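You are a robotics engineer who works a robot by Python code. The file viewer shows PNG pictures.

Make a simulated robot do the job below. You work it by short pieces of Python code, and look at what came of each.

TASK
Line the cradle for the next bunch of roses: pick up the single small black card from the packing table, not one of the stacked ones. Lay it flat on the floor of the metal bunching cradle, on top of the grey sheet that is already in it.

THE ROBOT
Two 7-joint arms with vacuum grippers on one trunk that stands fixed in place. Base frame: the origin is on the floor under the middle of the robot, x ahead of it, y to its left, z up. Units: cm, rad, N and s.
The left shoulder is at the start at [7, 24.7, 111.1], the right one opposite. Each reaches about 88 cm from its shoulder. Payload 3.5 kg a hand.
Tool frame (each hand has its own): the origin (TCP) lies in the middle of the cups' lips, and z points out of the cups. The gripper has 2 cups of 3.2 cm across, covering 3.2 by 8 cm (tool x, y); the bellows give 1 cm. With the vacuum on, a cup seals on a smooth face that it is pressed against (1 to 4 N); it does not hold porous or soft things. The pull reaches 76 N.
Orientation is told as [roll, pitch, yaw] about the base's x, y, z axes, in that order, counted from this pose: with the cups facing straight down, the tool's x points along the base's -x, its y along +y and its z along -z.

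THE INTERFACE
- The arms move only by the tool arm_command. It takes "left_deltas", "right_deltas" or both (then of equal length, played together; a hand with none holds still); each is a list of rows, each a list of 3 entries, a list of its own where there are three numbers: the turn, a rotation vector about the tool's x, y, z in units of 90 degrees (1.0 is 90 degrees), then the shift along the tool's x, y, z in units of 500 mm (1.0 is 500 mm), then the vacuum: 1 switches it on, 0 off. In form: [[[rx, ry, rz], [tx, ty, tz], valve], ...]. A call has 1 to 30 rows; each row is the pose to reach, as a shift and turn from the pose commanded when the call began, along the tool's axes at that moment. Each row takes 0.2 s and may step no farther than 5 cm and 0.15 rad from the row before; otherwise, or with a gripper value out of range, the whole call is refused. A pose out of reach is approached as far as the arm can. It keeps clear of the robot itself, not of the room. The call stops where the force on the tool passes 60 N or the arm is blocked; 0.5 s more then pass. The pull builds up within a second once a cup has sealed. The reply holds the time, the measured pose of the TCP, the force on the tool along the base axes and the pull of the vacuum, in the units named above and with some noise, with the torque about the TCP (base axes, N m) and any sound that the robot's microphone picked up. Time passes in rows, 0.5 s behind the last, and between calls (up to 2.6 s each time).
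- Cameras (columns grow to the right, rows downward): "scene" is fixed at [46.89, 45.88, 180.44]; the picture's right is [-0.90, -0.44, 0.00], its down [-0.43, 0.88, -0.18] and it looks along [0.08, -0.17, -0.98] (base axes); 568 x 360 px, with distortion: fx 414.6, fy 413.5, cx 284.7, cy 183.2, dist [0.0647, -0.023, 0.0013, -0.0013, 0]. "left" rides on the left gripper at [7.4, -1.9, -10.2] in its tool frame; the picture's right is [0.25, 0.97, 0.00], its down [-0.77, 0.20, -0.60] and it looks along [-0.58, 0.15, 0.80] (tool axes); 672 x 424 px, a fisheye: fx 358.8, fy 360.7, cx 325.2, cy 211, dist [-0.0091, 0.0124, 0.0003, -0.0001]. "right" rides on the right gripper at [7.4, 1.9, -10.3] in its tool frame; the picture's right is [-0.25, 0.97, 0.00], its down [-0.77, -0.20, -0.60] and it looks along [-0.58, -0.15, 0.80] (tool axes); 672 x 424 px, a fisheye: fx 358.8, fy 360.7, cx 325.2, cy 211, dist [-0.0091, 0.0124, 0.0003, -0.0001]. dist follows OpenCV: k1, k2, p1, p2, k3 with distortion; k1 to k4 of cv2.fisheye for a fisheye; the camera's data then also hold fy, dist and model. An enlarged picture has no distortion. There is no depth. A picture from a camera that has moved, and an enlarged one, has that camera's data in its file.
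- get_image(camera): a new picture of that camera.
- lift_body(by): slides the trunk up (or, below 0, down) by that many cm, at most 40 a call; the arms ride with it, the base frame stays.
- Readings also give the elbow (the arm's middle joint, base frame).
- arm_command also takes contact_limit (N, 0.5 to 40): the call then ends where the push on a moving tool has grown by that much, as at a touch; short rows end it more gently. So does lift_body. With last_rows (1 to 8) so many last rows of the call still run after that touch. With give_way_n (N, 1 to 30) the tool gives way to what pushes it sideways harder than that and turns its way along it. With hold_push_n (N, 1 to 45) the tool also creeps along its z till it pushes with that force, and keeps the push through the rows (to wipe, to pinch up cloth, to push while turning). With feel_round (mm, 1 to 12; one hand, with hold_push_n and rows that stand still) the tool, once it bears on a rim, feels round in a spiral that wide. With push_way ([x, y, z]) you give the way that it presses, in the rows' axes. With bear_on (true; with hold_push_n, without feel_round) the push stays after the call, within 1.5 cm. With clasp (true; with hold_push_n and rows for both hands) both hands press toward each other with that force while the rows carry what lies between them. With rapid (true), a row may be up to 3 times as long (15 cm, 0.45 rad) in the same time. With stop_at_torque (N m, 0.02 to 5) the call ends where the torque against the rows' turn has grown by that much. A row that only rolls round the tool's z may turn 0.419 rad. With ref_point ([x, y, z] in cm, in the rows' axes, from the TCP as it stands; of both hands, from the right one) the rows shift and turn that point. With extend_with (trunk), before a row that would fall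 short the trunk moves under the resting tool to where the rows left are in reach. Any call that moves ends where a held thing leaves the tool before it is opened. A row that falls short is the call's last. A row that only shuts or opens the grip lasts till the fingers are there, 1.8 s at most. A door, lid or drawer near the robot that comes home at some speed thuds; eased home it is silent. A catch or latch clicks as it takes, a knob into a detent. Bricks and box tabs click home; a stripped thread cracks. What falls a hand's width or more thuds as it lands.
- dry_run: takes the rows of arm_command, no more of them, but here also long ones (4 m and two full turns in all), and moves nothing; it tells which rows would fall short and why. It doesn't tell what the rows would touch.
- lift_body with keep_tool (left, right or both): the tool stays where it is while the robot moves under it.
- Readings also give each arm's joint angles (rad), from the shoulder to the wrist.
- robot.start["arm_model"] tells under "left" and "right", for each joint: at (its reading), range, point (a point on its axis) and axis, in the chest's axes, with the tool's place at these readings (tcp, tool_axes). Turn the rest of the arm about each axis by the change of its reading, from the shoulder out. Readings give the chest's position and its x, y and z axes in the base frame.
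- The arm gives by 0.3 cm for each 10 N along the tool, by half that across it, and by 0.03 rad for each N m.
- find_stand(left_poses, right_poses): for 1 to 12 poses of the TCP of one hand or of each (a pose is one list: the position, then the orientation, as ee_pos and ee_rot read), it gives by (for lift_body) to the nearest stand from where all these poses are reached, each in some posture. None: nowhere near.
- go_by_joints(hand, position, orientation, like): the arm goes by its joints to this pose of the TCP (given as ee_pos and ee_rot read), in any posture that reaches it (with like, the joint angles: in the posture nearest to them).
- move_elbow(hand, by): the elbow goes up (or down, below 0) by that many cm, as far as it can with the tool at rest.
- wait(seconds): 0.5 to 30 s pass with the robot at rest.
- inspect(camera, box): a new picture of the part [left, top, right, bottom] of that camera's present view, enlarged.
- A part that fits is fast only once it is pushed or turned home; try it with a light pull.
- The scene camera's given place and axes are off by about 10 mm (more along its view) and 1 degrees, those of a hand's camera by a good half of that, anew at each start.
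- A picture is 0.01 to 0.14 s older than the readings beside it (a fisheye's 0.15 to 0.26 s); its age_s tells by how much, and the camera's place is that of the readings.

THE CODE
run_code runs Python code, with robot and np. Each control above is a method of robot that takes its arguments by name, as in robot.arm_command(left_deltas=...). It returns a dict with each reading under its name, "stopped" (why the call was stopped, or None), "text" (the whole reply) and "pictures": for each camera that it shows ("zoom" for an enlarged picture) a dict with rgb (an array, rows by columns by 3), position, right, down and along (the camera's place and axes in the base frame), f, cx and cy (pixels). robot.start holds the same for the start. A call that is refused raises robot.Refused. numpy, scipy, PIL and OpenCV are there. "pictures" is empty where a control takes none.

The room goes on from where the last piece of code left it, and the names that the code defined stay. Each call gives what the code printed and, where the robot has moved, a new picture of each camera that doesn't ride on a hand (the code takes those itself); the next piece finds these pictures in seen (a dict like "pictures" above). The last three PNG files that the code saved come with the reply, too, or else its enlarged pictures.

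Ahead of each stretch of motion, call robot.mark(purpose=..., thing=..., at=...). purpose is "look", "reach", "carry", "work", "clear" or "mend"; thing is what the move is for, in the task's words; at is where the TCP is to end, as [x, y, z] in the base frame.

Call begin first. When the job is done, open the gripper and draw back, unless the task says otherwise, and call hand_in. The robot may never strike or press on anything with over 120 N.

Request:
begin()

```text
The code runs in /workdir/runs/start0.
time: 0.0
left_ee_pos: [36.75, 54.38, 114.56]
left_ee_rot: [0.001, 0.001, -0.001]
left_wrist_force: [-0.3, -0.7, -0.1]
left_torque: [0.0, 0.01, -0.01]
left_pull: 0.1
left_joint angles: [2.878, 0.066, -0.969, 1.796, -0.41, -1.108, -0.588]
left_elbow: [17.88, 29.59, 145.03]
right_ee_pos: [53.36, 4.8, 110.85]
right_ee_rot: [-0.001, -0.001, 0.0]
right_wrist_force: [-0.7, -0.3, 0.0]
right_torque: [0.01, 0.03, 0.0]
right_pull: 0.0
right_joint angles: [2.421, -0.234, 0.937, 1.148, 1.162, -1.084, -0.237]
right_elbow: [31.14, -13.99, 135.31]
trunk travel left (down, up): [-60.7, 23.3]
chest position: [0.05, 0.04, 111.15]
chest axes: [[1.0, 0.0004, -0.0001], [-0.0004, 1.0, -0.0002], [0.0001, 0.0002, 1.0]]
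at 0 s; pictures: scene
```

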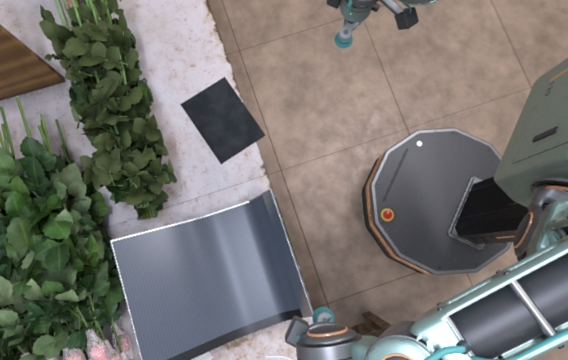

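```python
from PIL import Image
import cv2
print(robot.start.keys())
def save(p,name,scale=1):
    im=Image.fromarray(np.asarray(p['rgb']).astype(np.uint8))
    if scale!=1: im=im.resize((int(im.width*scale),int(im.height*scale)),Image.LANCZOS)
    im.save(name)
P0={}
for c in ['scene','left','right']:
    r=robot.get_image(camera=c)
    P0[c]=r['pictures'][c]
    print(c,{k:v for k,v in P0[c].items() if k!='rgb'})
    save(P0[c],c+'0.png',2)
print(robot.start['arm_model'])
```

```text
dict_keys(['stopped', 'text', 'time', 'left_ee_pos', 'left_ee_rot', 'left_wrist_force', 'left_torque', 'left_pull', 'left_joint angles', 'left_elbow', 'right_ee_pos', 'right_ee_rot', 'right_wrist_force', 'right_torque', 'right_pull', 'right_joint angles', 'right_elbow', 'trunk travel left (down, up)', 'chest position', 'chest axes', 'pictures', 'arm_model'])
scene {'position': array([ 46.89,  45.88, 180.44]), 'right': array([-0.8982, -0.4396,  0.    ]), 'down': array([-0.4321,  0.8829, -0.1841]), 'along': array([ 0.0809, -0.1654, -0.9829]), 'f': 414.6, 'cx': 284.7, 'cy': 183.2, 'fy': 413.5, 'dist': array([ 0.0647, -0.023 ,  0.0013, -0.0013,  0.    ]), 'model': 'radial', 'age_s': 0.089}
left {'position': array([ 29.25,  52.52, 124.85]), 'right': array([-2.541e-01,  9.672e-01, -6.000e-04]), 'down': array([0.771 , 0.2028, 0.6037]), 'along': array([ 0.584 ,  0.1529, -0.7972]), 'f': 358.8, 'cx': 325.2, 'cy': 211.0, 'fy': 360.7, 'dist': array([-0.0091,  0.0124,  0.0003, -0.0001]), 'model': 'fisheye', 'age_s': 0.176}
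right {'position': array([ 45.86,   6.81, 121.29]), 'right': array([2.532e-01, 9.674e-01, 7.000e-04]), 'down': array([ 0.7709, -0.2022,  0.604 ]), 'along': array([ 0.5845, -0.1524, -0.797 ]), 'f': 358.8, 'cx': 325.2, 'cy': 211.0, 'fy': 360.7, 'dist': array([-0.0091,  0.0124,  0.0003, -0.0001]), 'model': 'fisheye', 'age_s': 0.224}
{'left': {'at': [2.87875, 0.06562, -0.96918, 1.79647, -0.4105, -1.10741, -0.58765], 'range': [[-1.15192, 2.96706], [-0.40143, 2.56563], [-2.56563, 2.56563], [0.03491, 2.51327], [-1.46608, 1.46608], [-2.00713, 2.00713], [-3.00197, 3.00197]], 'point': [[6.99, 17.4, 0.01], [6.99, 24.65, 0.01], [9.76, 25.35, 10.34], [17.9, 29.54, 33.82], [30.86, 50.47, 26.11], [36.64, 54.32, 22.64], [36.64, 54.33, 17.14]], 'axis': [[0.0, -1.0, -0.0002], [-0.9657, -0.0001, 0.2597], [-0.2592, -0.0654, -0.9636], [-0.8058, 0.5647, 0.1784], [0.3717, 0.2478, 0.8947], [0.5548, -0.832, -0.0001], [-0.0001, -0.0002, 1.0]], 'slides': [False, False, False, False, False, False, False], 'tcp': [36.65, 54.33, 3.64], 'tool_axes': [[-1.0, -0.0004, -0.0001], [-0.0004, 1.0, 0.0002], [0.0001, 0.0002, -1.0]]}, 'right': {'at': [2.42007, -0.2337, 0.93707, 1.14912, 1.16204, -1.0842, -0.23667], 'range': [[-1.15192, 2.96706], [-0.40143, 2.56563], [-2.56563, 2.56563], [0.03491, 2.51327], [-1.46608, 1.46608], [-2.00713, 2.00713], [-3.00197, 3.00197]], 'point': [[6.99, -17.44, 0.0], [6.99, -24.69, 0.0], [13.87, -22.21, 7.83], [30.94, -13.99, 24.45], [46.59, 6.41, 22.45], [53.27, 4.81, 18.81], [53.27, 4.81, 13.31]], 'axis': [[0.0, -1.0, -0.0002], [0.7509, 0.0001, -0.6604], [0.6425, 0.2314, 0.7305], [-0.6956, 0.576, 0.4293], [-0.4546, 0.1098, -0.8839], [-0.234, -0.9722, -0.0004], [0.0, 0.0004, -1.0]], 'slides': [False, False, False, False, False, False, False], 'tcp': [53.27, 4.81, -0.19], 'tool_axes':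 [[-1.0, -0.0004, 0.0], [-0.0004, 1.0, 0.0004], [0.0, 0.0004, -1.0]]}}
at 0 s; pictures: scene0.png, left0.png, right0.png
```

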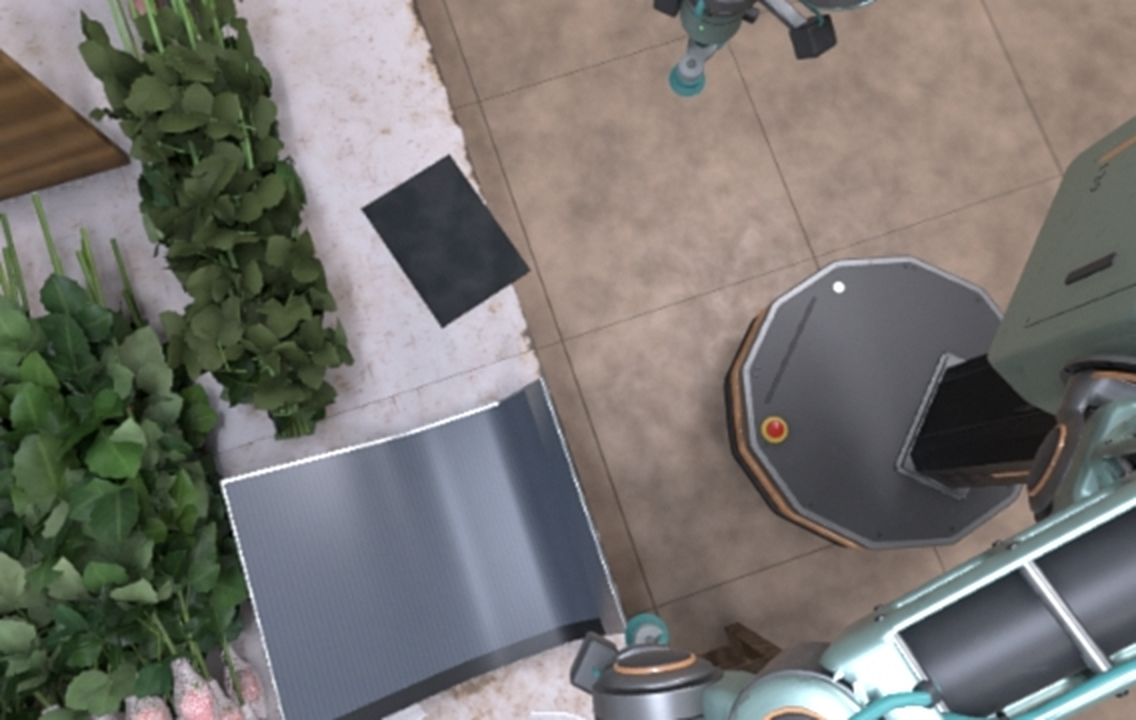

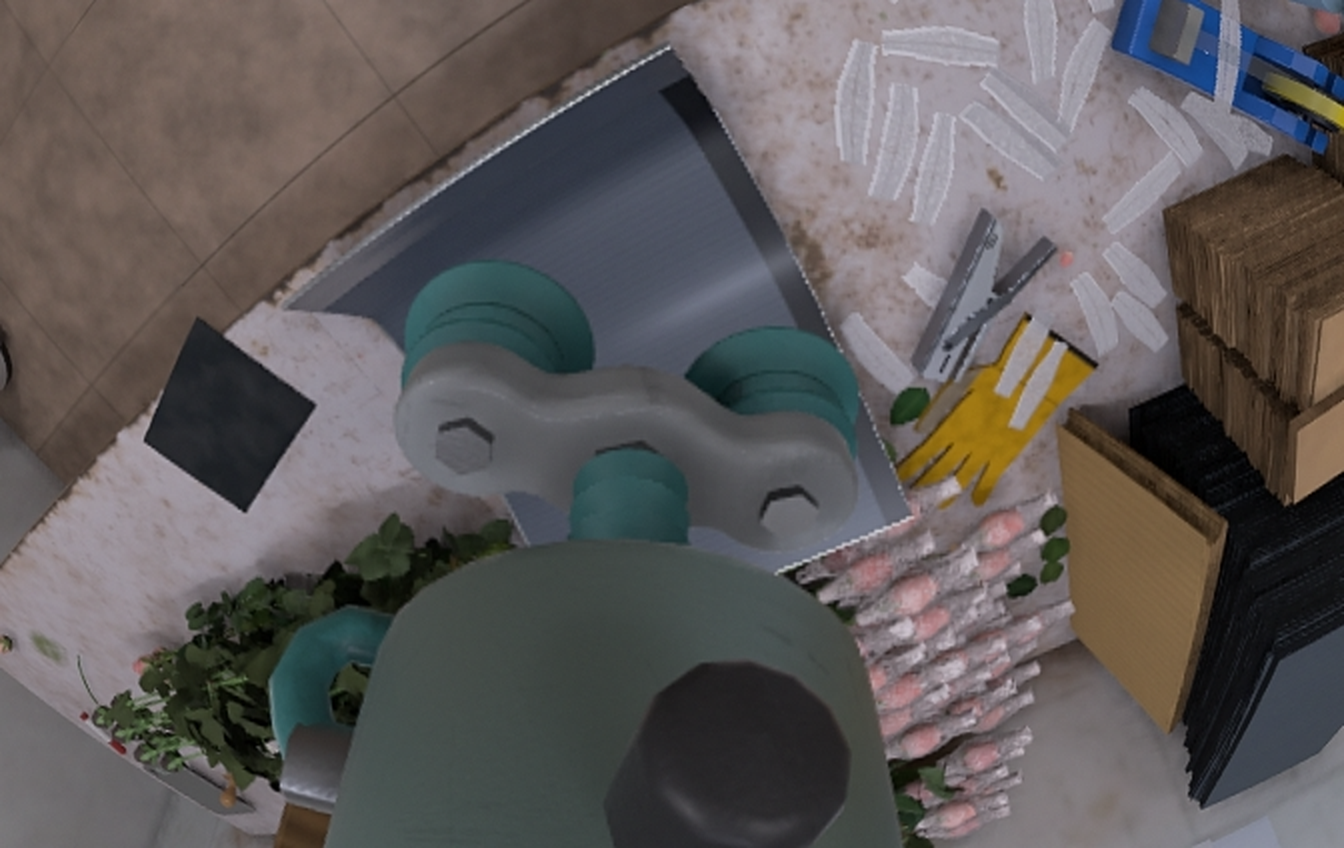

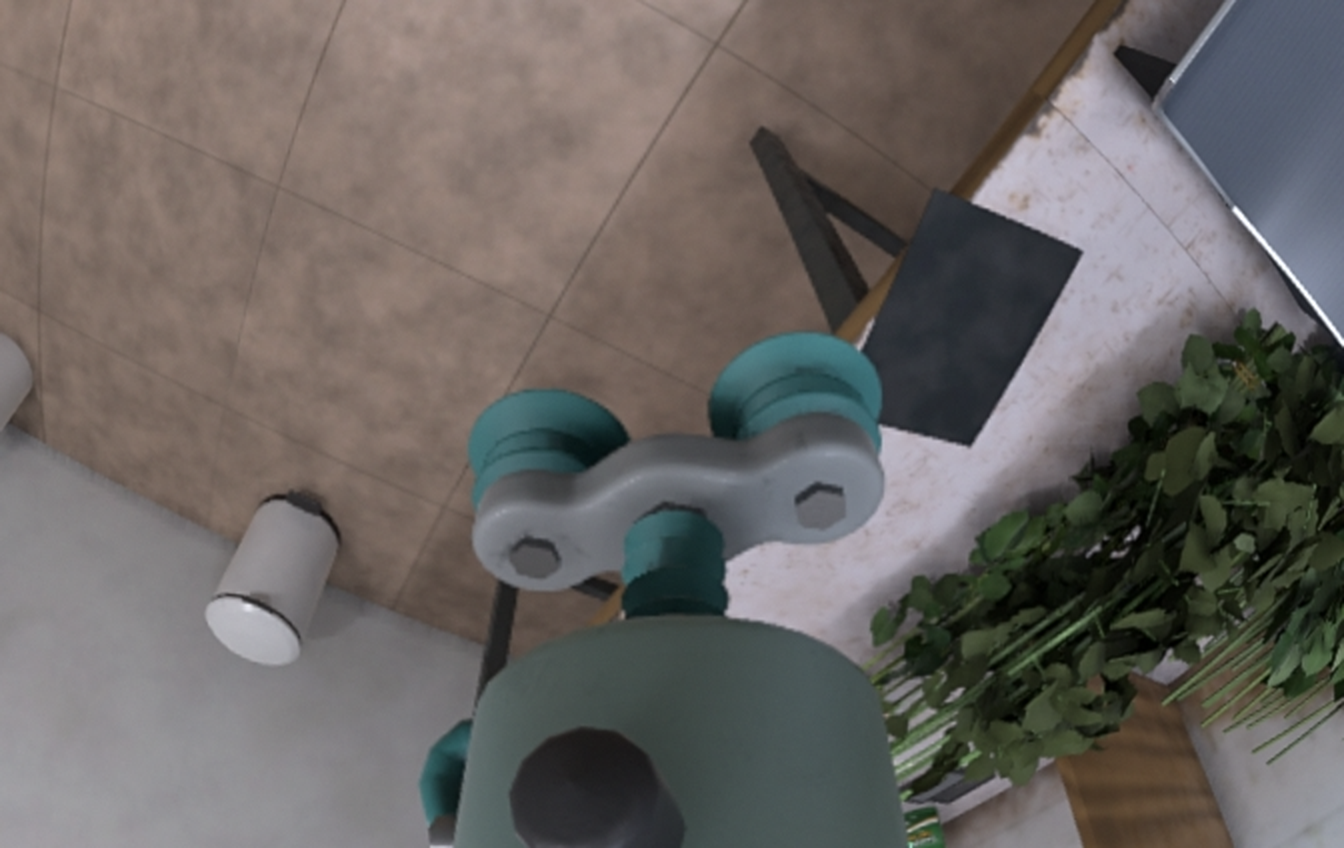

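```python
Z={}
def insp(name,cam,box):
    r=robot.inspect(camera=cam,box=box)
    p=r['pictures']['zoom']; Z[name]=p
    print(name,p['rgb'].shape,{k:v for k,v in p.items() if k!='rgb'})
    save(p,name+'.png')
    return p
insp('s_card','scene',[160,60,290,180])
insp('s_cradle','scene',[90,170,330,360])
insp('l_cradle','left',[120,0,480,310])
```

```text
s_card (357, 568, 3) {'position': array([ 46.89,  45.88, 180.44]), 'right': array([-0.8982, -0.4396,  0.    ]), 'down': array([-0.4321,  0.8829, -0.1841]), 'along': array([ 0.0809, -0.1654, -0.9829]), 'f': 1236.8, 'cx': 460.8, 'cy': 366.8, 'age_s': 0.089}
s_cradle (357, 568, 3) {'position': array([ 46.89,  45.88, 180.44]), 'right': array([-0.8982, -0.4396,  0.    ]), 'down': array([-0.4321,  0.8829, -0.1841]), 'along': array([ 0.0809, -0.1654, -0.9829]), 'f': 787.5, 'cx': 423.1, 'cy': 24.9, 'age_s': 0.089}
l_cradle (672, 672, 3) {'position': array([ 29.25,  52.52, 124.85]), 'right': array([-2.541e-01,  9.672e-01, -6.000e-04]), 'down': array([0.771 , 0.2028, 0.6037]), 'along': array([ 0.584 ,  0.1529, -0.7972]), 'f': 526.7, 'cx': 393.2, 'cy': 453.0, 'age_s': 0.176}
at 0 s; pictures: s_card.png, s_cradle.png, l_cradle.png
```

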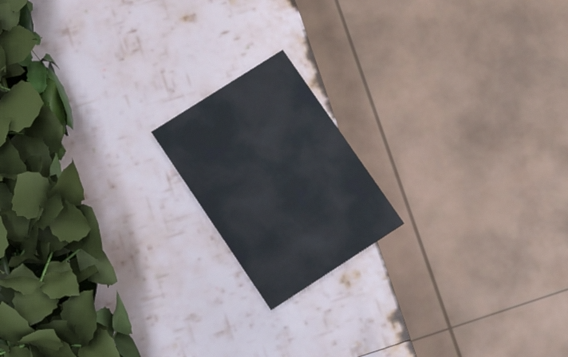

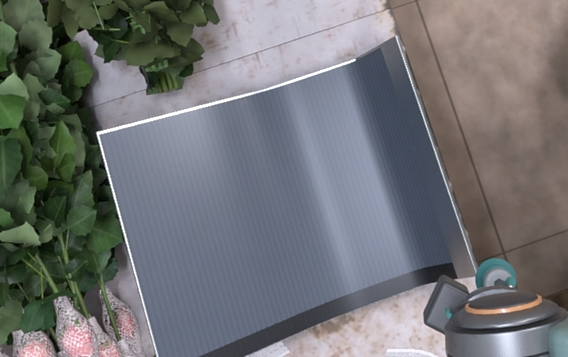

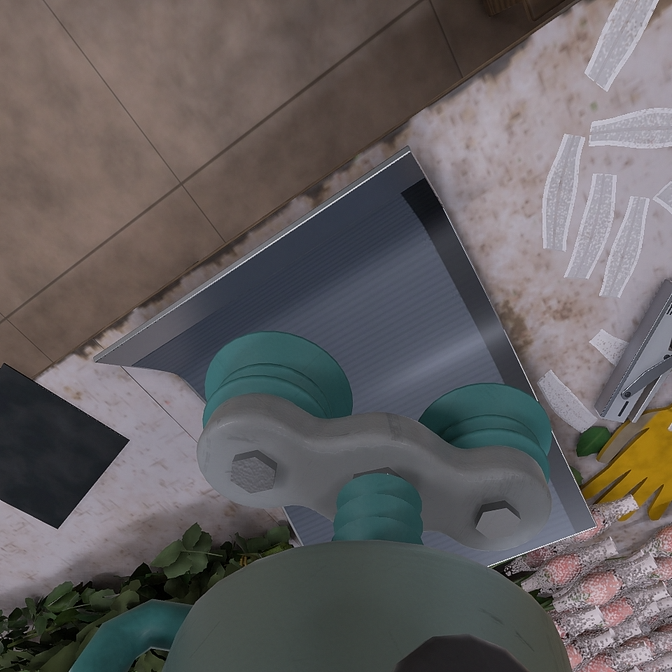

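```python
insp('l_card','left',[60,140,180,270])
insp('r_card','right',[410,80,560,240])
insp('r_cradle','right',[520,0,672,200])
```

```text
l_card (672, 672, 3) {'position': array([ 29.25,  52.52, 124.85]), 'right': array([-2.541e-01,  9.672e-01, -6.000e-04]), 'down': array([0.771 , 0.2028, 0.6037]), 'along': array([ 0.584 ,  0.1529, -0.7972]), 'f': 1344.1, 'cx': 1248.4, 'cy': 364.7, 'age_s': 0.176}
r_card (672, 672, 3) {'position': array([ 45.86,   6.81, 121.29]), 'right': array([2.532e-01, 9.674e-01, 7.000e-04]), 'down': array([ 0.7709, -0.2022,  0.604 ]), 'along': array([ 0.5845, -0.1524, -0.797 ]), 'f': 1175.1, 'cx': -283.6, 'cy': 545.3, 'age_s': 0.224}
r_cradle (672, 672, 3) {'position': array([ 45.86,   6.81, 121.29]), 'right': array([2.532e-01, 9.674e-01, 7.000e-04]), 'down': array([ 0.7709, -0.2022,  0.604 ]), 'along': array([ 0.5845, -0.1524, -0.797 ]), 'f': 318.4, 'cx': -10.9, 'cy': 682.6, 'age_s': 0.224}
at 0 s; pictures: l_card.png, r_card.png, r_cradle.png
```

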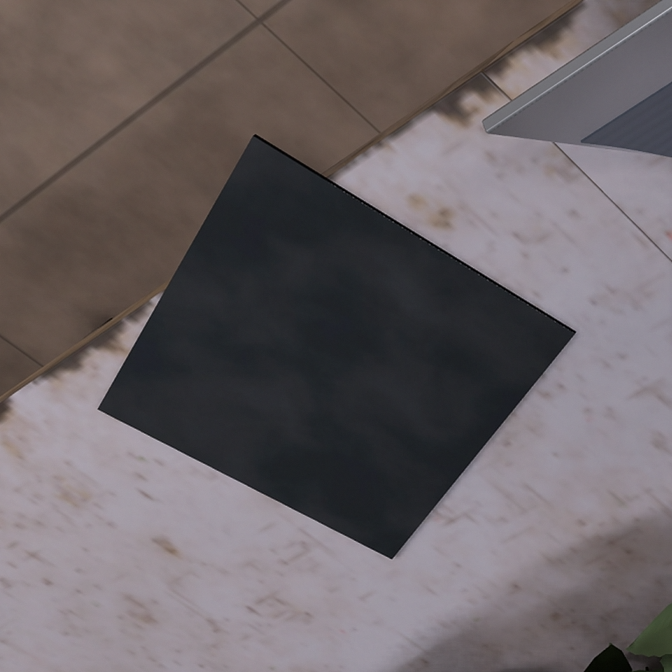

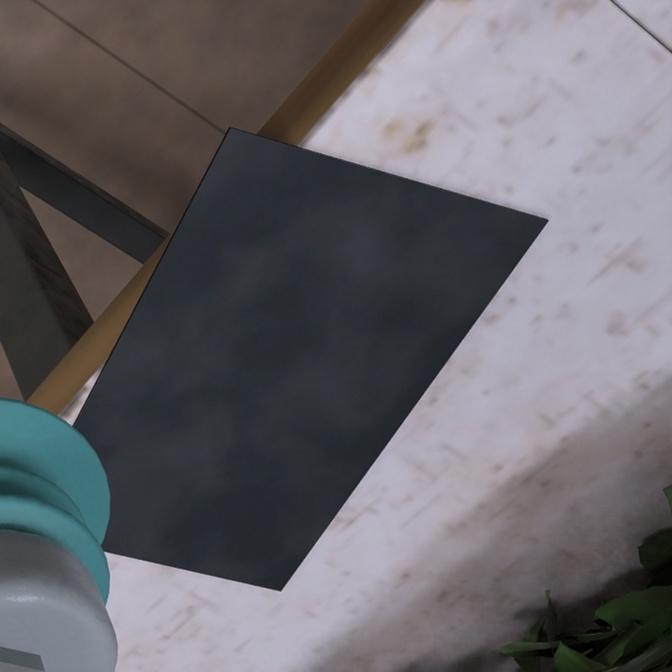

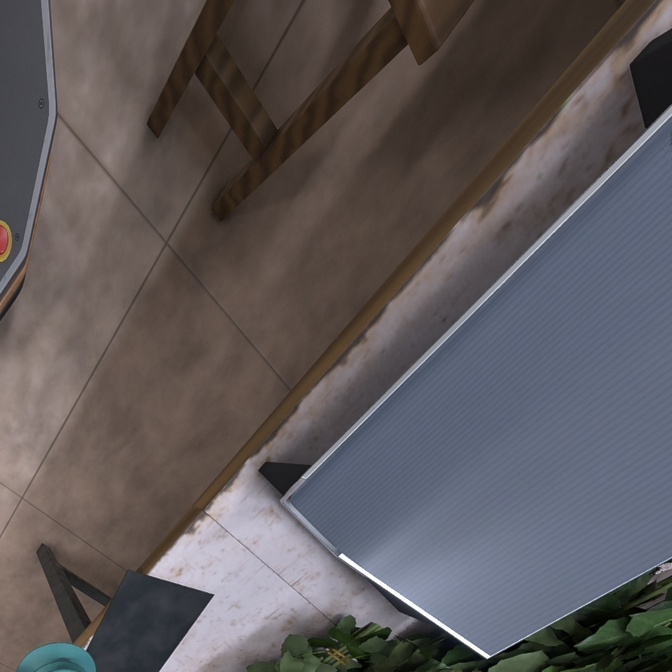

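```python
def ray(p,u,v):
    m=p.get('model')
    fx=p['f']; fy=p.get('fy',fx)
    K=np.array([[fx,0,p['cx']],[0,fy,p['cy']],[0,0,1.]])
    pt=np.array([[[u,v]]],float)
    if m=='fisheye': x,y=cv2.fisheye.undistortPoints(pt,K,np.array(p['dist'],float))[0,0]
    elif m=='radial': x,y=cv2.undistortPoints(pt,K,np.array(p['dist'],float))[0,0]
    else: x,y=(u-p['cx'])/fx,(v-p['cy'])/fy
    d=x*np.array(p['right'])+y*np.array(p['down'])+np.array(p['along'])
    return np.array(p['position'],float),d/np.linalg.norm(d)
def proj(p,X):
    X=np.atleast_2d(X)-np.array(p['position'])
    c=np.stack([X@p['right'],X@p['down'],X@p['along']],1)
    m=p.get('model'); fx=p['f']; fy=p.get('fy',fx)
    K=np.array([[fx,0,p['cx']],[0,fy,p['cy']],[0,0,1.]])
    if m=='fisheye': return cv2.fisheye.projectPoints(c.reshape(-1,1,3),np.zeros(3),np.zeros(3),K,np.array(p['dist'],float))[0].reshape(-1,2)
    if m=='radial': return cv2.projectPoints(c,np.zeros(3),np.zeros(3),K,np.array(p['dist'],float))[0].reshape(-1,2)
    return np.stack([fx*c[:,0]/c[:,2]+p['cx'],fy*c[:,1]/c[:,2]+p['cy']],1)
def tri(rays):
    A=np.zeros((3,3));b=np.zeros(3)
    for o,d in rays:
        M=np.eye(3)-np.outer(d,d);A+=M;b+=M@o
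    X=np.linalg.solve(A,b)
    return X,[round(float(np.linalg.norm(np.cross(X-o,d))),2) for o,d in rays]
def onz(r,z):
    o,d=r; return o+d*(z-o[2])/d[2]
obs={'A':{'s_card':(403,223.5),'l_card':(254,135.5),'r_card':(229,127.5)},
'B':{'s_card':(272,310),'l_card':(576,332),'r_card':(548.5,219.5)},
'C':{'s_card':(151.5,131.5),'l_card':(392,559),'r_card':(281,591)},
'D':{'s_card':(283,50),'l_card':(98,408.5)}}
np.set_printoptions(precision=2,suppress=True)
T={}
import itertools
for k,o in obs.items():
    rs={n:ray(Z[n],*uv) for n,uv in o.items()}
    T[k],e=tri(list(rs.values())); print(k,T[k],e)
    for a,b in itertools.combinations(rs,2): print('   ',a,b,*tri([rs[a],rs[b]]))
for a,b in ['AB','BC','CD','DA']: print(a,b,np.linalg.norm(T[a]-T[b]))
insp('s_cr1','scene',[200,175,330,260])
insp('s_cr2','scene',[190,270,330,360])
insp('s_cr3','scene',[95,195,235,285])
```

```text
A [64.22 20.58 77.56] [1.57, 1.07, 0.98]
    s_card l_card [66.15 18.22 73.07] [0.08, 0.08]
    s_card r_card [64.02 20.48 80.01] [0.98, 0.98]
    l_card r_card [63.38 21.27 77.81] [0.55, 0.55]
B [70.84 32.41 77.69] [1.57, 1.08, 0.94]
    s_card l_card [73.18 30.88 73.22] [0.3, 0.3]
    s_card r_card [70.54 31.95 79.79] [0.96, 0.96]
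    l_card r_card [70.06 33.05 77.82] [0.54, 0.54]
C [87.85 22.97 77.5 ] [1.63, 0.9, 1.12]
    s_card l_card [90.57 21.1  74.  ] [0.34, 0.34]
    s_card r_card [87.25 22.86 79.21] [1.22, 1.22]
    l_card r_card [86.59 23.7  77.92] [0.41, 0.41]
D [83.48  8.55 73.83] [0.1, 0.1]
    s_card l_card [83.48  8.55 73.83] [0.1, 0.1]
A B 13.553965738759484
B C 19.451155965996065
C D 15.507558656393108
D A 23.013400194284944
s_cr1 (357, 568, 3) {'position': array([ 46.89,  45.88, 180.44]), 'right': array([-0.9 , -0.44,  0.  ]), 'down': array([-0.43,  0.88, -0.18]), 'along': array([ 0.08, -0.17, -0.98]), 'f': 1743.2, 'cx': 366.1, 'cy': 34.5, 'age_s': 0.089}
s_cr2 (357, 568, 3) {'position': array([ 46.89,  45.88, 180.44]), 'right': array([-0.9 , -0.44,  0.  ]), 'down': array([-0.43,  0.88, -0.18]), 'along': array([ 0.08, -0.17, -0.98]), 'f': 1671.1, 'cx': 382.3, 'cy': -348.3, 'age_s': 0.089}
s_cr3 (357, 568, 3) {'position': array([ 46.89,  45.88, 180.44]), 'right': array([-0.9 , -0.44,  0.  ]), 'down': array([-0.43,  0.88, -0.18]), 'along': array([ 0.08, -0.17, -0.98]), 'f': 1648.4, 'cx': 753.9, 'cy': -46.1, 'age_s': 0.089}
at 0 s; pictures: s_cr1.png, s_cr2.png, s_cr3.png
```

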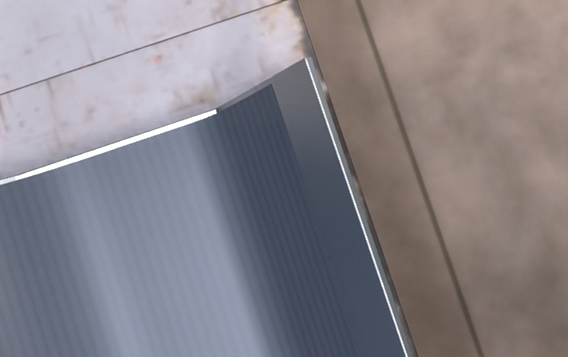

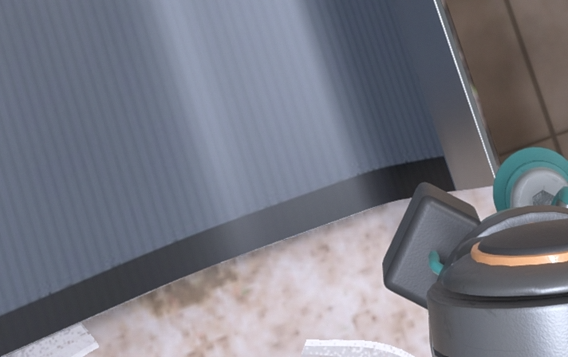

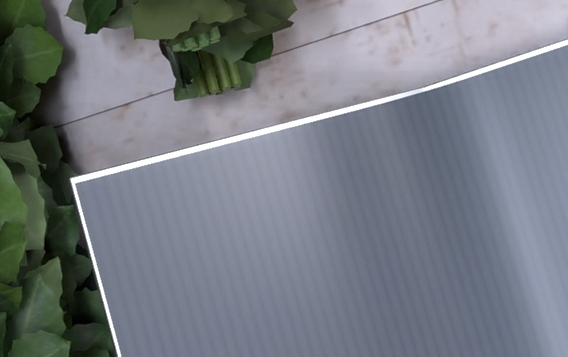

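```python
np.set_printoptions(precision=3,suppress=True)
def insp(name,cam,box,sv=True):
    r=robot.inspect(camera=cam,box=box)
    p=r['pictures']['zoom']; Z[name]=p
    if sv:
        print(name,p['rgb'].shape,p['f'],p['cx'],p['cy'],p['position'])
        save(p,name+'.png')
    return p
insp('l_cups','left',[185,90,445,310])
insp('s_rcup','scene',[310,0,410,63])
insp('r_cups','right',[215,120,455,340])
```

```text
l_cups (672, 672, 3) 848.3 364.8 366.2 [ 29.25  52.52 124.85]
s_rcup (357, 568, 3) 2374.4 -143.9 1041.8 [ 46.89  45.88 180.44]
r_cups (672, 672, 3) 921.1 306.0 279.5 [ 45.86   6.81 121.29]
at 0 s; pictures: l_cups.png, s_rcup.png, r_cups.png
```

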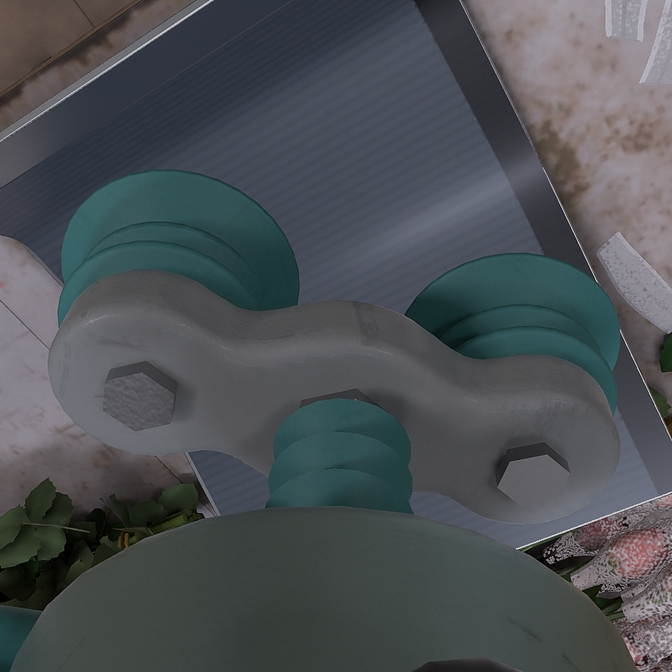

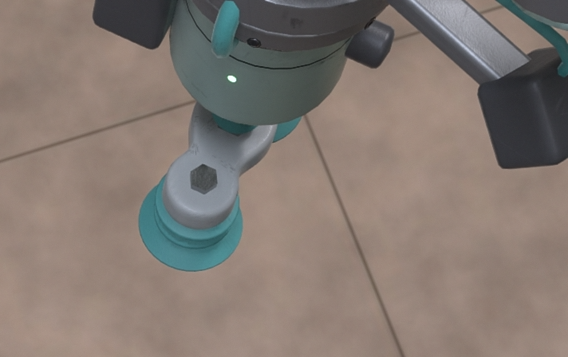

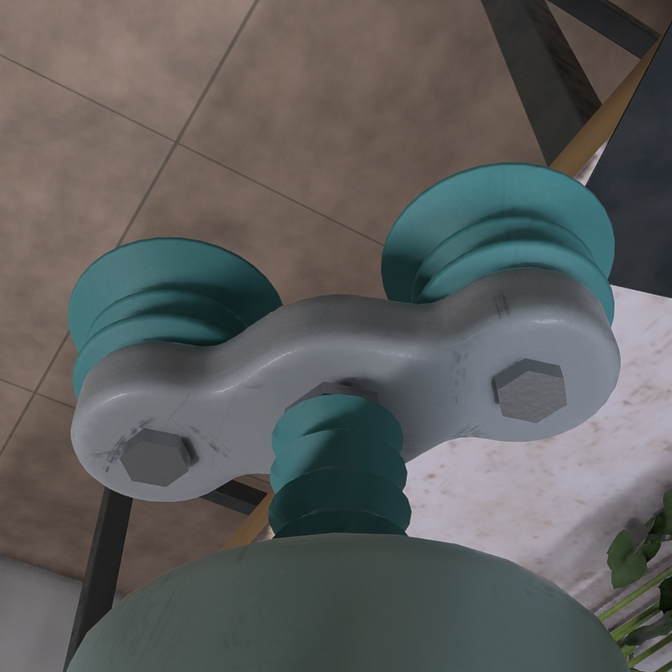

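```python
def tiles(cam,prefix,x0,y0,x1,y1,w,h):
    out=[]
    ys=np.linspace(y0,y1-h,max(1,int(np.ceil((y1-y0)/h))))
    xs=np.linspace(x0,x1-w,max(1,int(np.ceil((x1-x0)/w))))
    for y in ys:
        for x in xs:
            try:
                r=robot.inspect(camera=cam,box=[int(x),int(y),int(x+w),int(y+h)])
                out.append(r['pictures']['zoom'])
            except robot.Refused as e: print('ref',x,y,e)
    return out
TS={'scene':tiles('scene','s',0,0,568,360,142,90),
    'left':tiles('left','l',0,0,600,424,120,106),
    'right':tiles('right','r',192,0,672,424,96,106)}
print({k:len(v) for k,v in TS.items()}, robot.get_image(camera='scene')['text'][:100])
def ortho(ts,z,xr,yr,res,fix=None):
    xs=np.arange(xr[1],xr[0],-res); ys=np.arange(yr[1],yr[0],-res)
    X,Y=np.meshgrid(xs,ys,indexing='ij')
    Zz=z(X,Y) if callable(z) else np.full_like(X,z)
    Pp=np.stack([X,Y,Zz],-1).reshape(-1,3)
    out=np.zeros(X.shape+(3,),np.uint8); best=np.full(X.shape,-1.)
    for p in ts:
        q=fix(p) if fix else p
        d=(Pp-q['position'])@q['along']
        uv=proj(q,Pp).reshape(X.shape+(2,)).astype(np.float32)
        H,W=p['rgb'].shape[:2]
        m=np.minimum(np.minimum(uv[...,0],W-1-uv[...,0]),np.minimum(uv[...,1],H-1-uv[...,1]))
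        m[d.reshape(X.shape)<=0]=-5
        sel=(m>best)&(m>0)
        if sel.any():
            im=cv2.remap(np.asarray(p['rgb']).astype(np.uint8),uv[...,0],uv[...,1],cv2.INTER_LINEAR)
            out[sel]=im[sel]; best[sel]=m[sel]
    return out
O={c:ortho(TS[c],76.5,(35,105),(-5,95),0.1) for c in TS}
for c in O: Image.fromarray(O[c]).save('o_'+c+'.png')
```

```text
{'scene': 16, 'left': 20, 'right': 20} taken
at 0 s; pictures: o_scene.png, o_left.png, o_right.png
```

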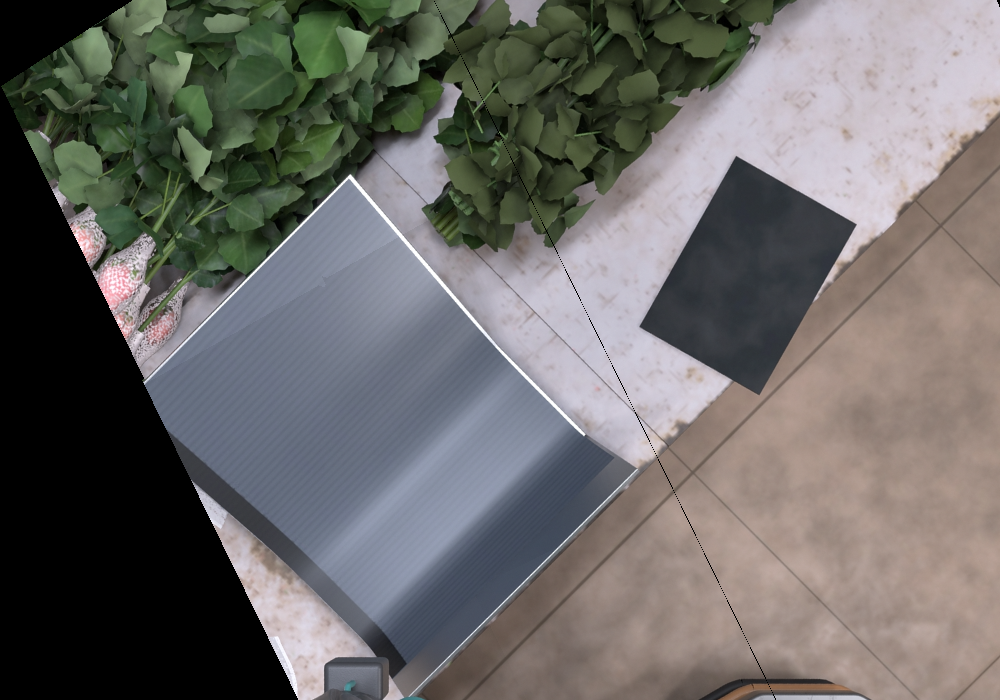

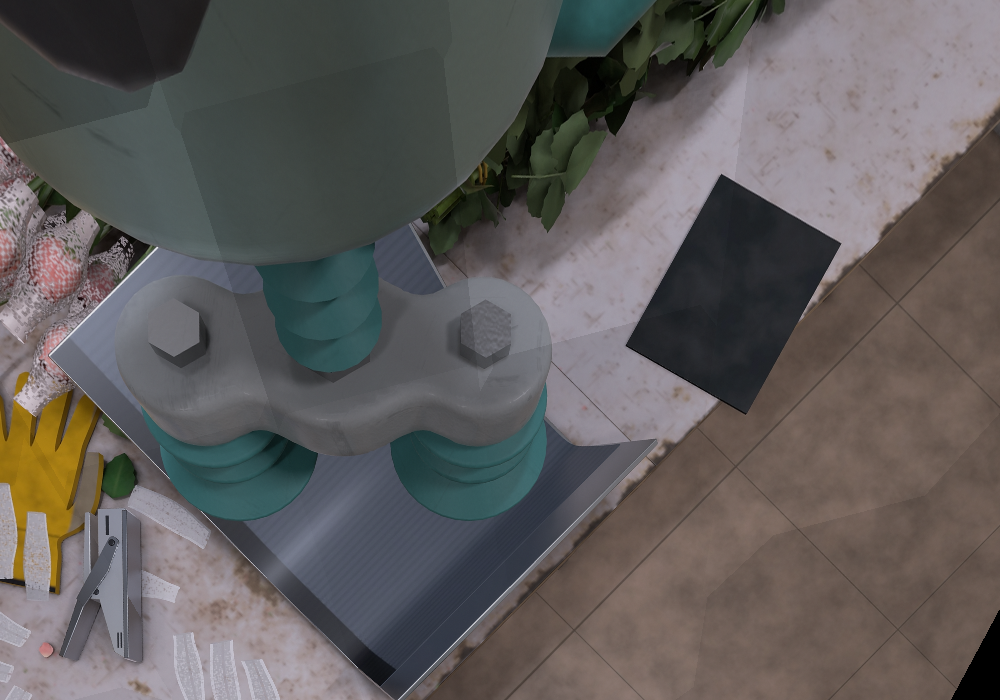

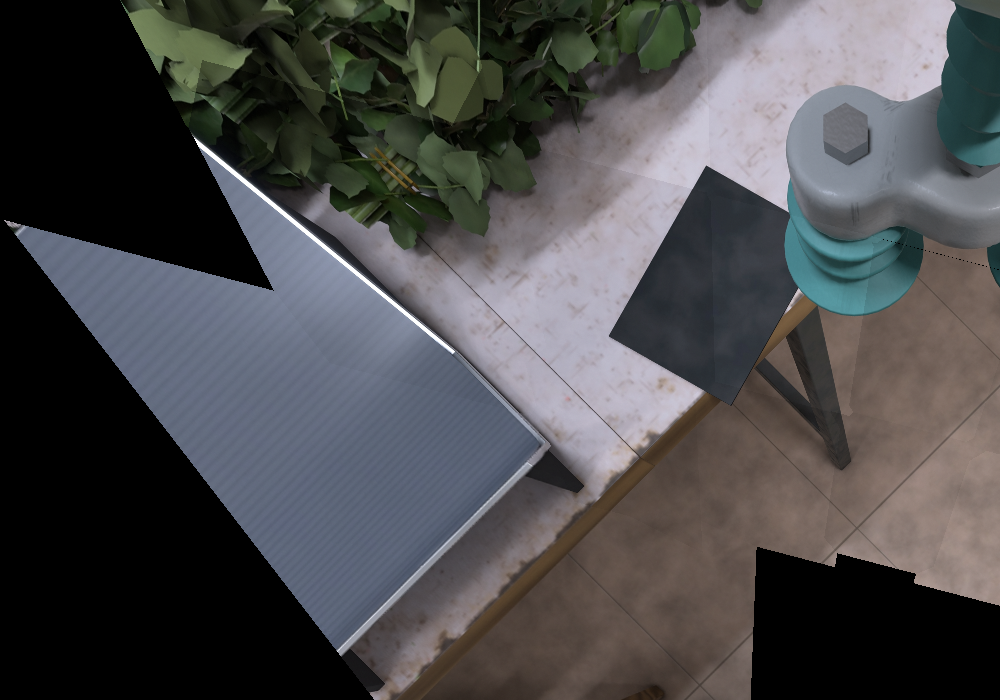

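```python
OF={c:ortho(TS[c],0,(0,175),(-130,120),0.25) for c in TS}
for c in OF: Image.fromarray(OF[c]).save('f_'+c+'.png')
```

```text
at 0 s; pictures: f_scene.png, f_left.png, f_right.png
```

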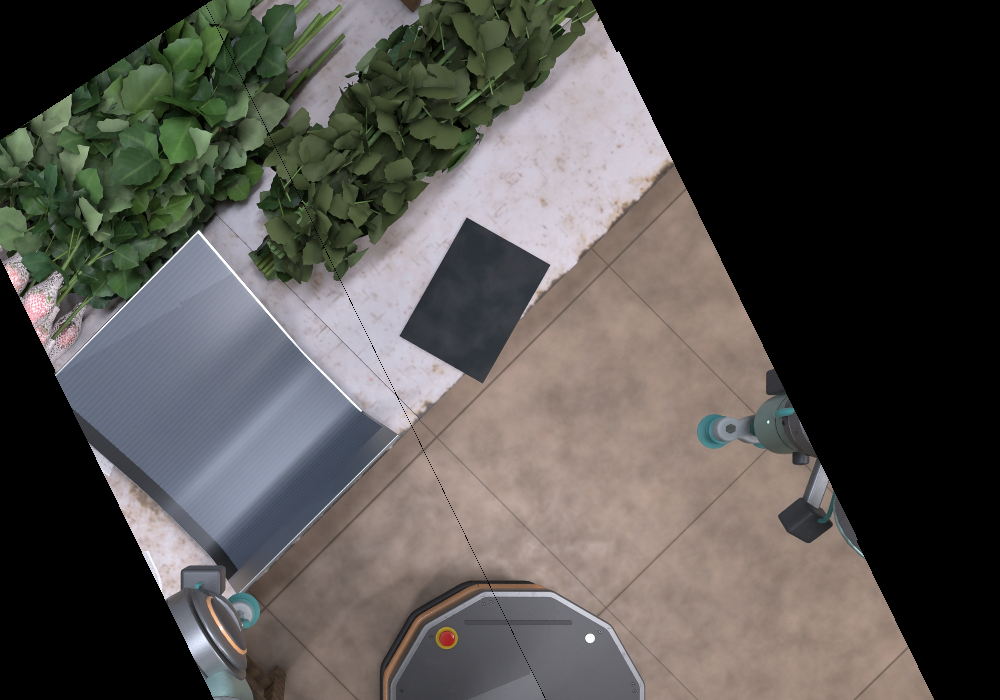

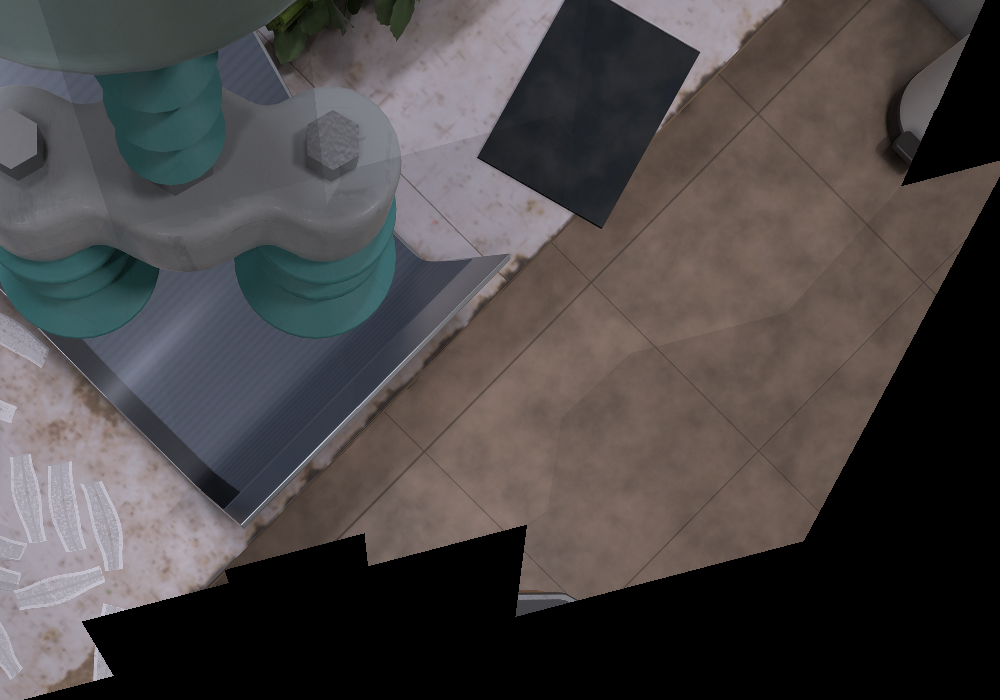

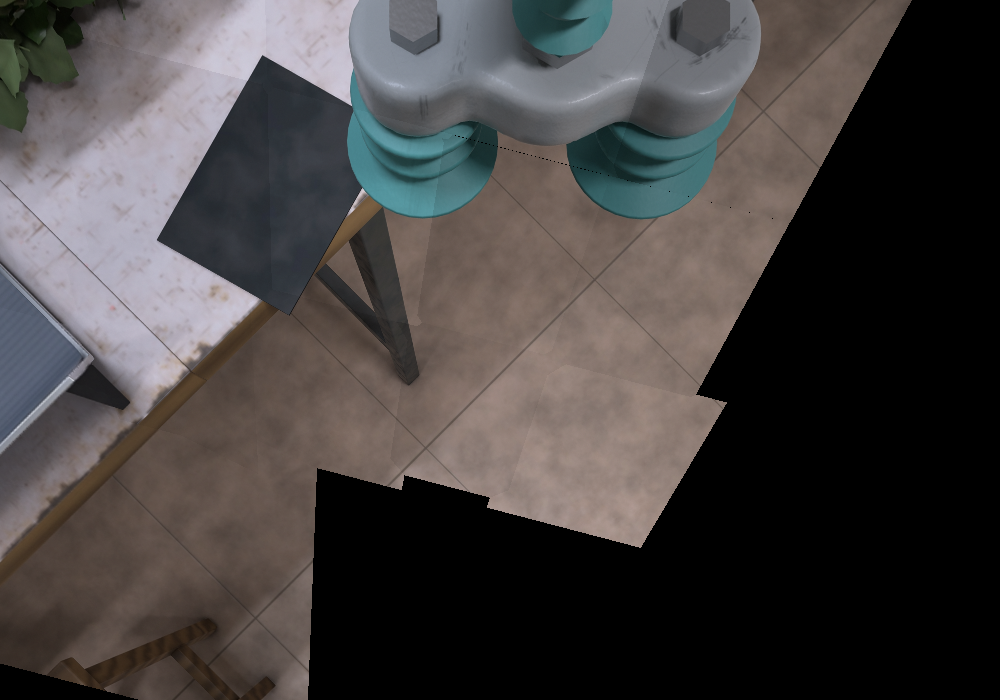

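```python
from scipy.optimize import least_squares
from scipy.spatial.transform import Rotation as Rot
def hp(im,s=6):
    g=cv2.cvtColor(im,cv2.COLOR_RGB2GRAY).astype(np.float32)+5
    g=np.log(g); return cv2.GaussianBlur(g,(0,0),1.0)-cv2.GaussianBlur(g,(0,0),s)
def match(A,B,pt,off,w=22,s=14):
    u,v=pt; ub,vb=u+off[0],v+off[1]
    if min(u-w,v-w,ub-w-s,vb-w-s)<0: return None
    t=A[v-w:v+w+1,u-w:u+w+1]; S=B[vb-w-s:vb+w+s+1,ub-w-s:ub+w+s+1]
    if t.shape!=(2*w+1,)*2 or S.shape!=(2*(w+s)+1,)*2: return None
    R=cv2.matchTemplate(S,t,cv2.TM_CCOEFF_NORMED); _,mx,_,(i,j)=cv2.minMaxLoc(R)
    if i in(0,2*s) or j in (0,2*s): return None
    di=0.5*(R[j,i-1]-R[j,i+1])/(R[j,i-1]-2*R[j,i]+R[j,i+1]); dj=0.5*(R[j-1,i]-R[j+1,i])/(R[j-1,i]-2*R[j,i]+R[j+1,i])
    return (ub+i-s+di,vb+j-s+dj,mx)
H={c:hp(O[c]) for c in O}
tw=lambda u,v:np.array([105-0.1*v,95-0.1*u,76.5])
fw=lambda u,v:np.array([175-0.25*v,120-0.25*u,0.])
pts=[]  # (kind,{cam:nominal world point})
mask=np.zeros((700,1000),np.uint8)
cv2.fillPoly(mask,[np.array([(990,10),(990,80),(870,195),(745,120),(700,150),(610,330),(700,385),(655,415),(520,290),(600,240),(700,130),(800,25)])],1)
cv2.fillPoly(mask,[np.array([(250,570),(320,635),(290,660)])],1)
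for v in range(30,690,22):
    for u in range(30,990,22):
        if not mask[v,u]: continue
        d={'scene':tw(u,v)}
        for c,off in (('left',(-14,19)),('right',(-30,10))):
            m=match(H['scene'],H[c],(u,v),off,w=18,s=10)
            if m and m[2]>0.75: d[c]=tw(m[0],m[1])
        if len(d)>1: pts.append(('t',d))
print(len(pts),sum('left' in d for _,d in pts),sum('right' in d for _,d in pts))
HF={c:hp(OF[c]) for c in OF}
def fm(c0,pt,others):
    d={c0:fw(*pt)}
    for c,q in others.items():
        m=match(HF[c0],HF[c],pt,(q[0]-pt[0],q[1]-pt[1]),w=10,s=5); print(c0,pt,c,m)
        if m and m[2]>0.6: d[c]=fw(m[0],m[1])
    if len(d)>1: pts.append(('f',d))
fm('scene',(609,266),{'left':(592,283),'right':(595,280)})
fm('scene',(439,437),{'left':(425,451),'right':(426,447)})
fm('scene',(269,610),{'right':(257,619)})
fm('left',(758,114),{'right':(763,111)})
for k,o in obs.items():
    pts.append(('c',{ {'s':'scene','l':'left','r':'right'}[n[0]]:onz(ray(Z[n],*uv),76.5) for n,uv in o.items()}))
# cup lip edges
def lip_pts(p,cen,angs,r0,r1):
    im=np.asarray(p['rgb']).astype(np.float32); t=(im[...,1]-im[...,0])/(im[...,1]+im[...,0]+1)
    out=[]
    for a in np.radians(angs):
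        rr=np.arange(r0,r1,0.25); uu=cen[0]+rr*np.cos(a); vv=cen[1]+rr*np.sin(a)
        val=cv2.remap(t,uu.astype(np.float32)[None],vv.astype(np.float32)[None],cv2.INTER_LINEAR)[0]
        th=0.5*(np.median(val[:20])+np.median(val[-12:]))
        i=np.where(val>th)[0].max(); out.append((uu[i],vv[i]))
    return np.array(out)
lips=[('left','l_cups','left',-1,lip_pts(Z['l_cups'],(180,270),np.arange(-175,10,8),80,130)),
('left','l_cups','left',1,lip_pts(Z['l_cups'],(512,335),np.arange(-165,5,8),65,120)),
('right','r_cups','right',-1,lip_pts(Z['r_cups'],(175,320),np.arange(-175,-15,8),65,120)),
('right','r_cups','right',1,lip_pts(Z['r_cups'],(498,255),np.arange(-190,0,8),75,130)),
('scene','s_rcup','right',1,lip_pts(Z['s_rcup'],(190,222),np.arange(0,200,10),40,62))]
for n in ['l_cups','r_cups','s_rcup']:
    im=np.asarray(Z[n]['rgb']).astype(np.uint8).copy()
    for l in lips:
        if l[1]==n:
            for u,v in l[4]: cv2.circle(im,(int(round(u)),int(round(v))),1,(255,0,0),-1)
    if n!='r_cups': Image.fromarray(im).save('e_'+n+'.png')
insp('s_lcup','scene',[275,295,375,358])
```

```text
80 75 41
scene (609, 266) left (np.float32(591.23126), np.float32(282.87265), 0.9746541976928711)
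scene (609, 266) right (np.float32(594.89624), np.float32(279.86862), 0.9955451488494873)
scene (439, 437) left (np.float32(426.8875), np.float32(451.1874), 0.9598662257194519)
scene (439, 437) right (np.float32(428.06467), np.float32(447.96902), 0.9801613688468933)
scene (269, 610) right (np.float32(258.97327), np.float32(620.50934), 0.8095106482505798)
left (758, 114) right (np.float32(763.4798), np.float32(111.86906), 0.9510720372200012)
s_lcup (357, 568, 3) 2372.4 54.9 -634.7 [ 46.89  45.88 180.44]
at 0 s; pictures: e_l_cups.png, e_s_rcup.png, s_lcup.png
```

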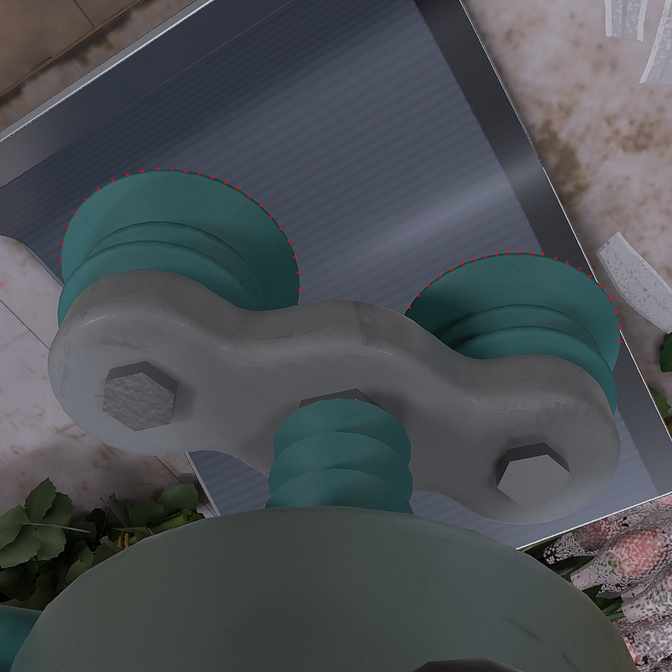

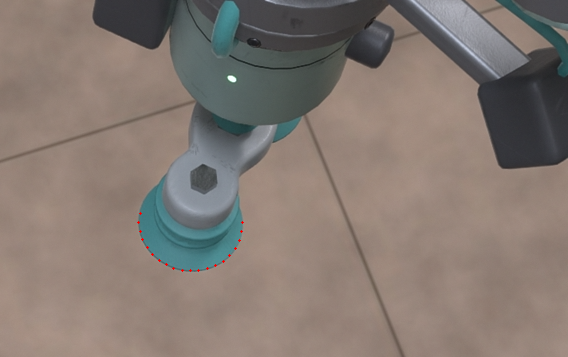

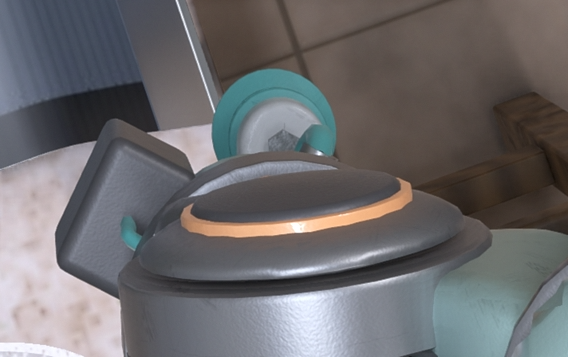

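```python
lips=lips[:5]+[('scene','s_lcup','left',-1,lip_pts(Z['s_lcup'],(274,130),np.arange(-180,10,10),50,72))]
cams=['scene','left','right']
TCP={'left':np.array([36.73,54.37,114.65]),'right':np.array([53.34,4.83,110.92])}
C0={c:np.array(P0[c]['position']) for c in cams}
def unpack(x): return {c:(x[6*i:6*i+3],Rot.from_rotvec(x[6*i+3:6*i+6]).as_matrix()) for i,c in enumerate(cams)}
def resid(x,parts=False):
    U=unpack(x); zt=x[18]; r=[];rl=[];pr=[]
    for kind,d in pts:
        z={'t':zt,'f':0,'c':zt+x[19]}[kind]
        Q=np.array([onz((C0[c]+U[c][0],U[c][1]@(X-C0[c])),z)[:2] for c,X in d.items()])
        r+=list(((Q-Q.mean(0))/{'t':0.04,'f':0.1,'c':0.04}[kind]).ravel())
    for c,n,h,s,uv in lips:
        cen=TCP[h]+x[20:23]*(h=='left')+x[23:26]*(h=='right')+[0,2.4*s,0]
        for u,v in uv:
            o,d=ray(Z[n],u,v); q=onz((o+U[c][0],U[c][1]@d),cen[2])
            rl.append((np.linalg.norm(q-cen)-1.6-x[26])/0.03)
    for i,c in enumerate(cams):
        k=1 if c=='scene' else .6
        pr+=list(x[6*i:6*i+3]/(0.8*k))+list(x[6*i+3:6*i+6]/(0.014*k))
    pr+=[(x[19]-0.2)/0.2]+list(x[20:26]/0.1)+[x[26]/0.03]
    if parts: return np.array(r),np.array(rl),np.array(pr)
    return np.array(r+rl+pr)
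x0=np.zeros(27);x0[18]=76.5
sol=least_squares(resid,x0,loss='soft_l1',x_scale='jac'); xs_=sol.x
print(xs_[:18].reshape(3,6),xs_[18:],[np.sqrt(np.mean(a**2)) for a in resid(xs_,True)])
print('sd',np.sqrt(np.diag(np.linalg.inv(sol.jac.T@sol.jac))))
U=unpack(xs_); ZT=xs_[18]
def fixer(c):
    def f(p):
        q=dict(p); q['position']=np.array(p['position'])+U[c][0]
        for k in('right','down','along'): q[k]=U[c][1]@np.array(p[k])
        return q
    return f
FX={c:fixer(c) for c in cams}
def fz(n): return FX[{'s':'scene','l':'left','r':'right'}[n[0]]](Z[n])
for k,o in obs.items():
    T[k],e=tri([ray(fz(n),*uv) for n,uv in o.items()]); print(k,T[k],e)
for a,b in ['AB','BC','CD','DA']: print(a,b,np.linalg.norm(T[a]-T[b]),np.degrees(np.arctan2(*(T[b]-T[a])[[1,0]])))
```

```text
[[-0.144  0.754 -0.473  0.005  0.017  0.001]
 [ 0.901  0.517  0.028 -0.011  0.004 -0.007]
 [-0.687 -0.208  0.186 -0.005 -0.001  0.001]] [77.972  0.152 -0.002 -0.009  0.044  0.003 -0.007 -0.044  0.035] [np.float64(0.778628727722352), np.float64(0.19255917415728147), np.float64(0.7556664487731901)]
sd [0.135 0.116 0.159 0.001 0.002 0.002 0.083 0.086 0.087 0.001 0.001 0.002
 0.08  0.083 0.088 0.001 0.001 0.002 0.095 0.034 0.08  0.082 0.085 0.08
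 0.082 0.085 0.007]
A [63.269 21.057 78.013] [0.04, 0.03, 0.03]
B [69.81  32.796 78.102] [0.07, 0.06, 0.04]
C [86.359 23.439 78.157] [0.05, 0.05, 0.01]
D [79.653 11.777 78.2  ] [0.02, 0.02]
A B 13.438423552684156 60.874809087596596
B C 19.01120166905063 -29.48388545341528
C D 13.45242102415991 -119.89636628766048
D A 18.83107733838575 150.47309629434918
at 0 s; pictures: none, as the robot has not moved
```

```python
print(tri([ray(fz('s_cr1'),307,58),ray(fz('l_card'),484,123),ray(fz('r_cradle'),281,502)]))
print(tri([ray(fz('s_cr3'),71,179),ray(fz('r_cradle'),489,659)]))
insp('l_end2','left',[300,10,480,280])
insp('l_end1','left',[130,120,230,220])
insp('r_end1','right',[545,10,672,190])
```

```text
(array([56.1  , 33.459, 85.163]), [0.92, 0.28, 1.1])
(array([80.586, 59.451, 88.959]), [0.05, 0.05])
l_end2 (672, 672, 3) 762.7 166.8 513.7 [ 29.25  52.52 124.85]
l_end1 (672, 672, 3) 1923.5 1195.2 586.4 [ 29.25  52.52 124.85]
r_end1 (672, 672, 3) 654.2 -461.4 684.4 [ 45.86   6.81 121.29]
at 0 s; pictures: l_end2.png, l_end1.png, r_end1.png
```

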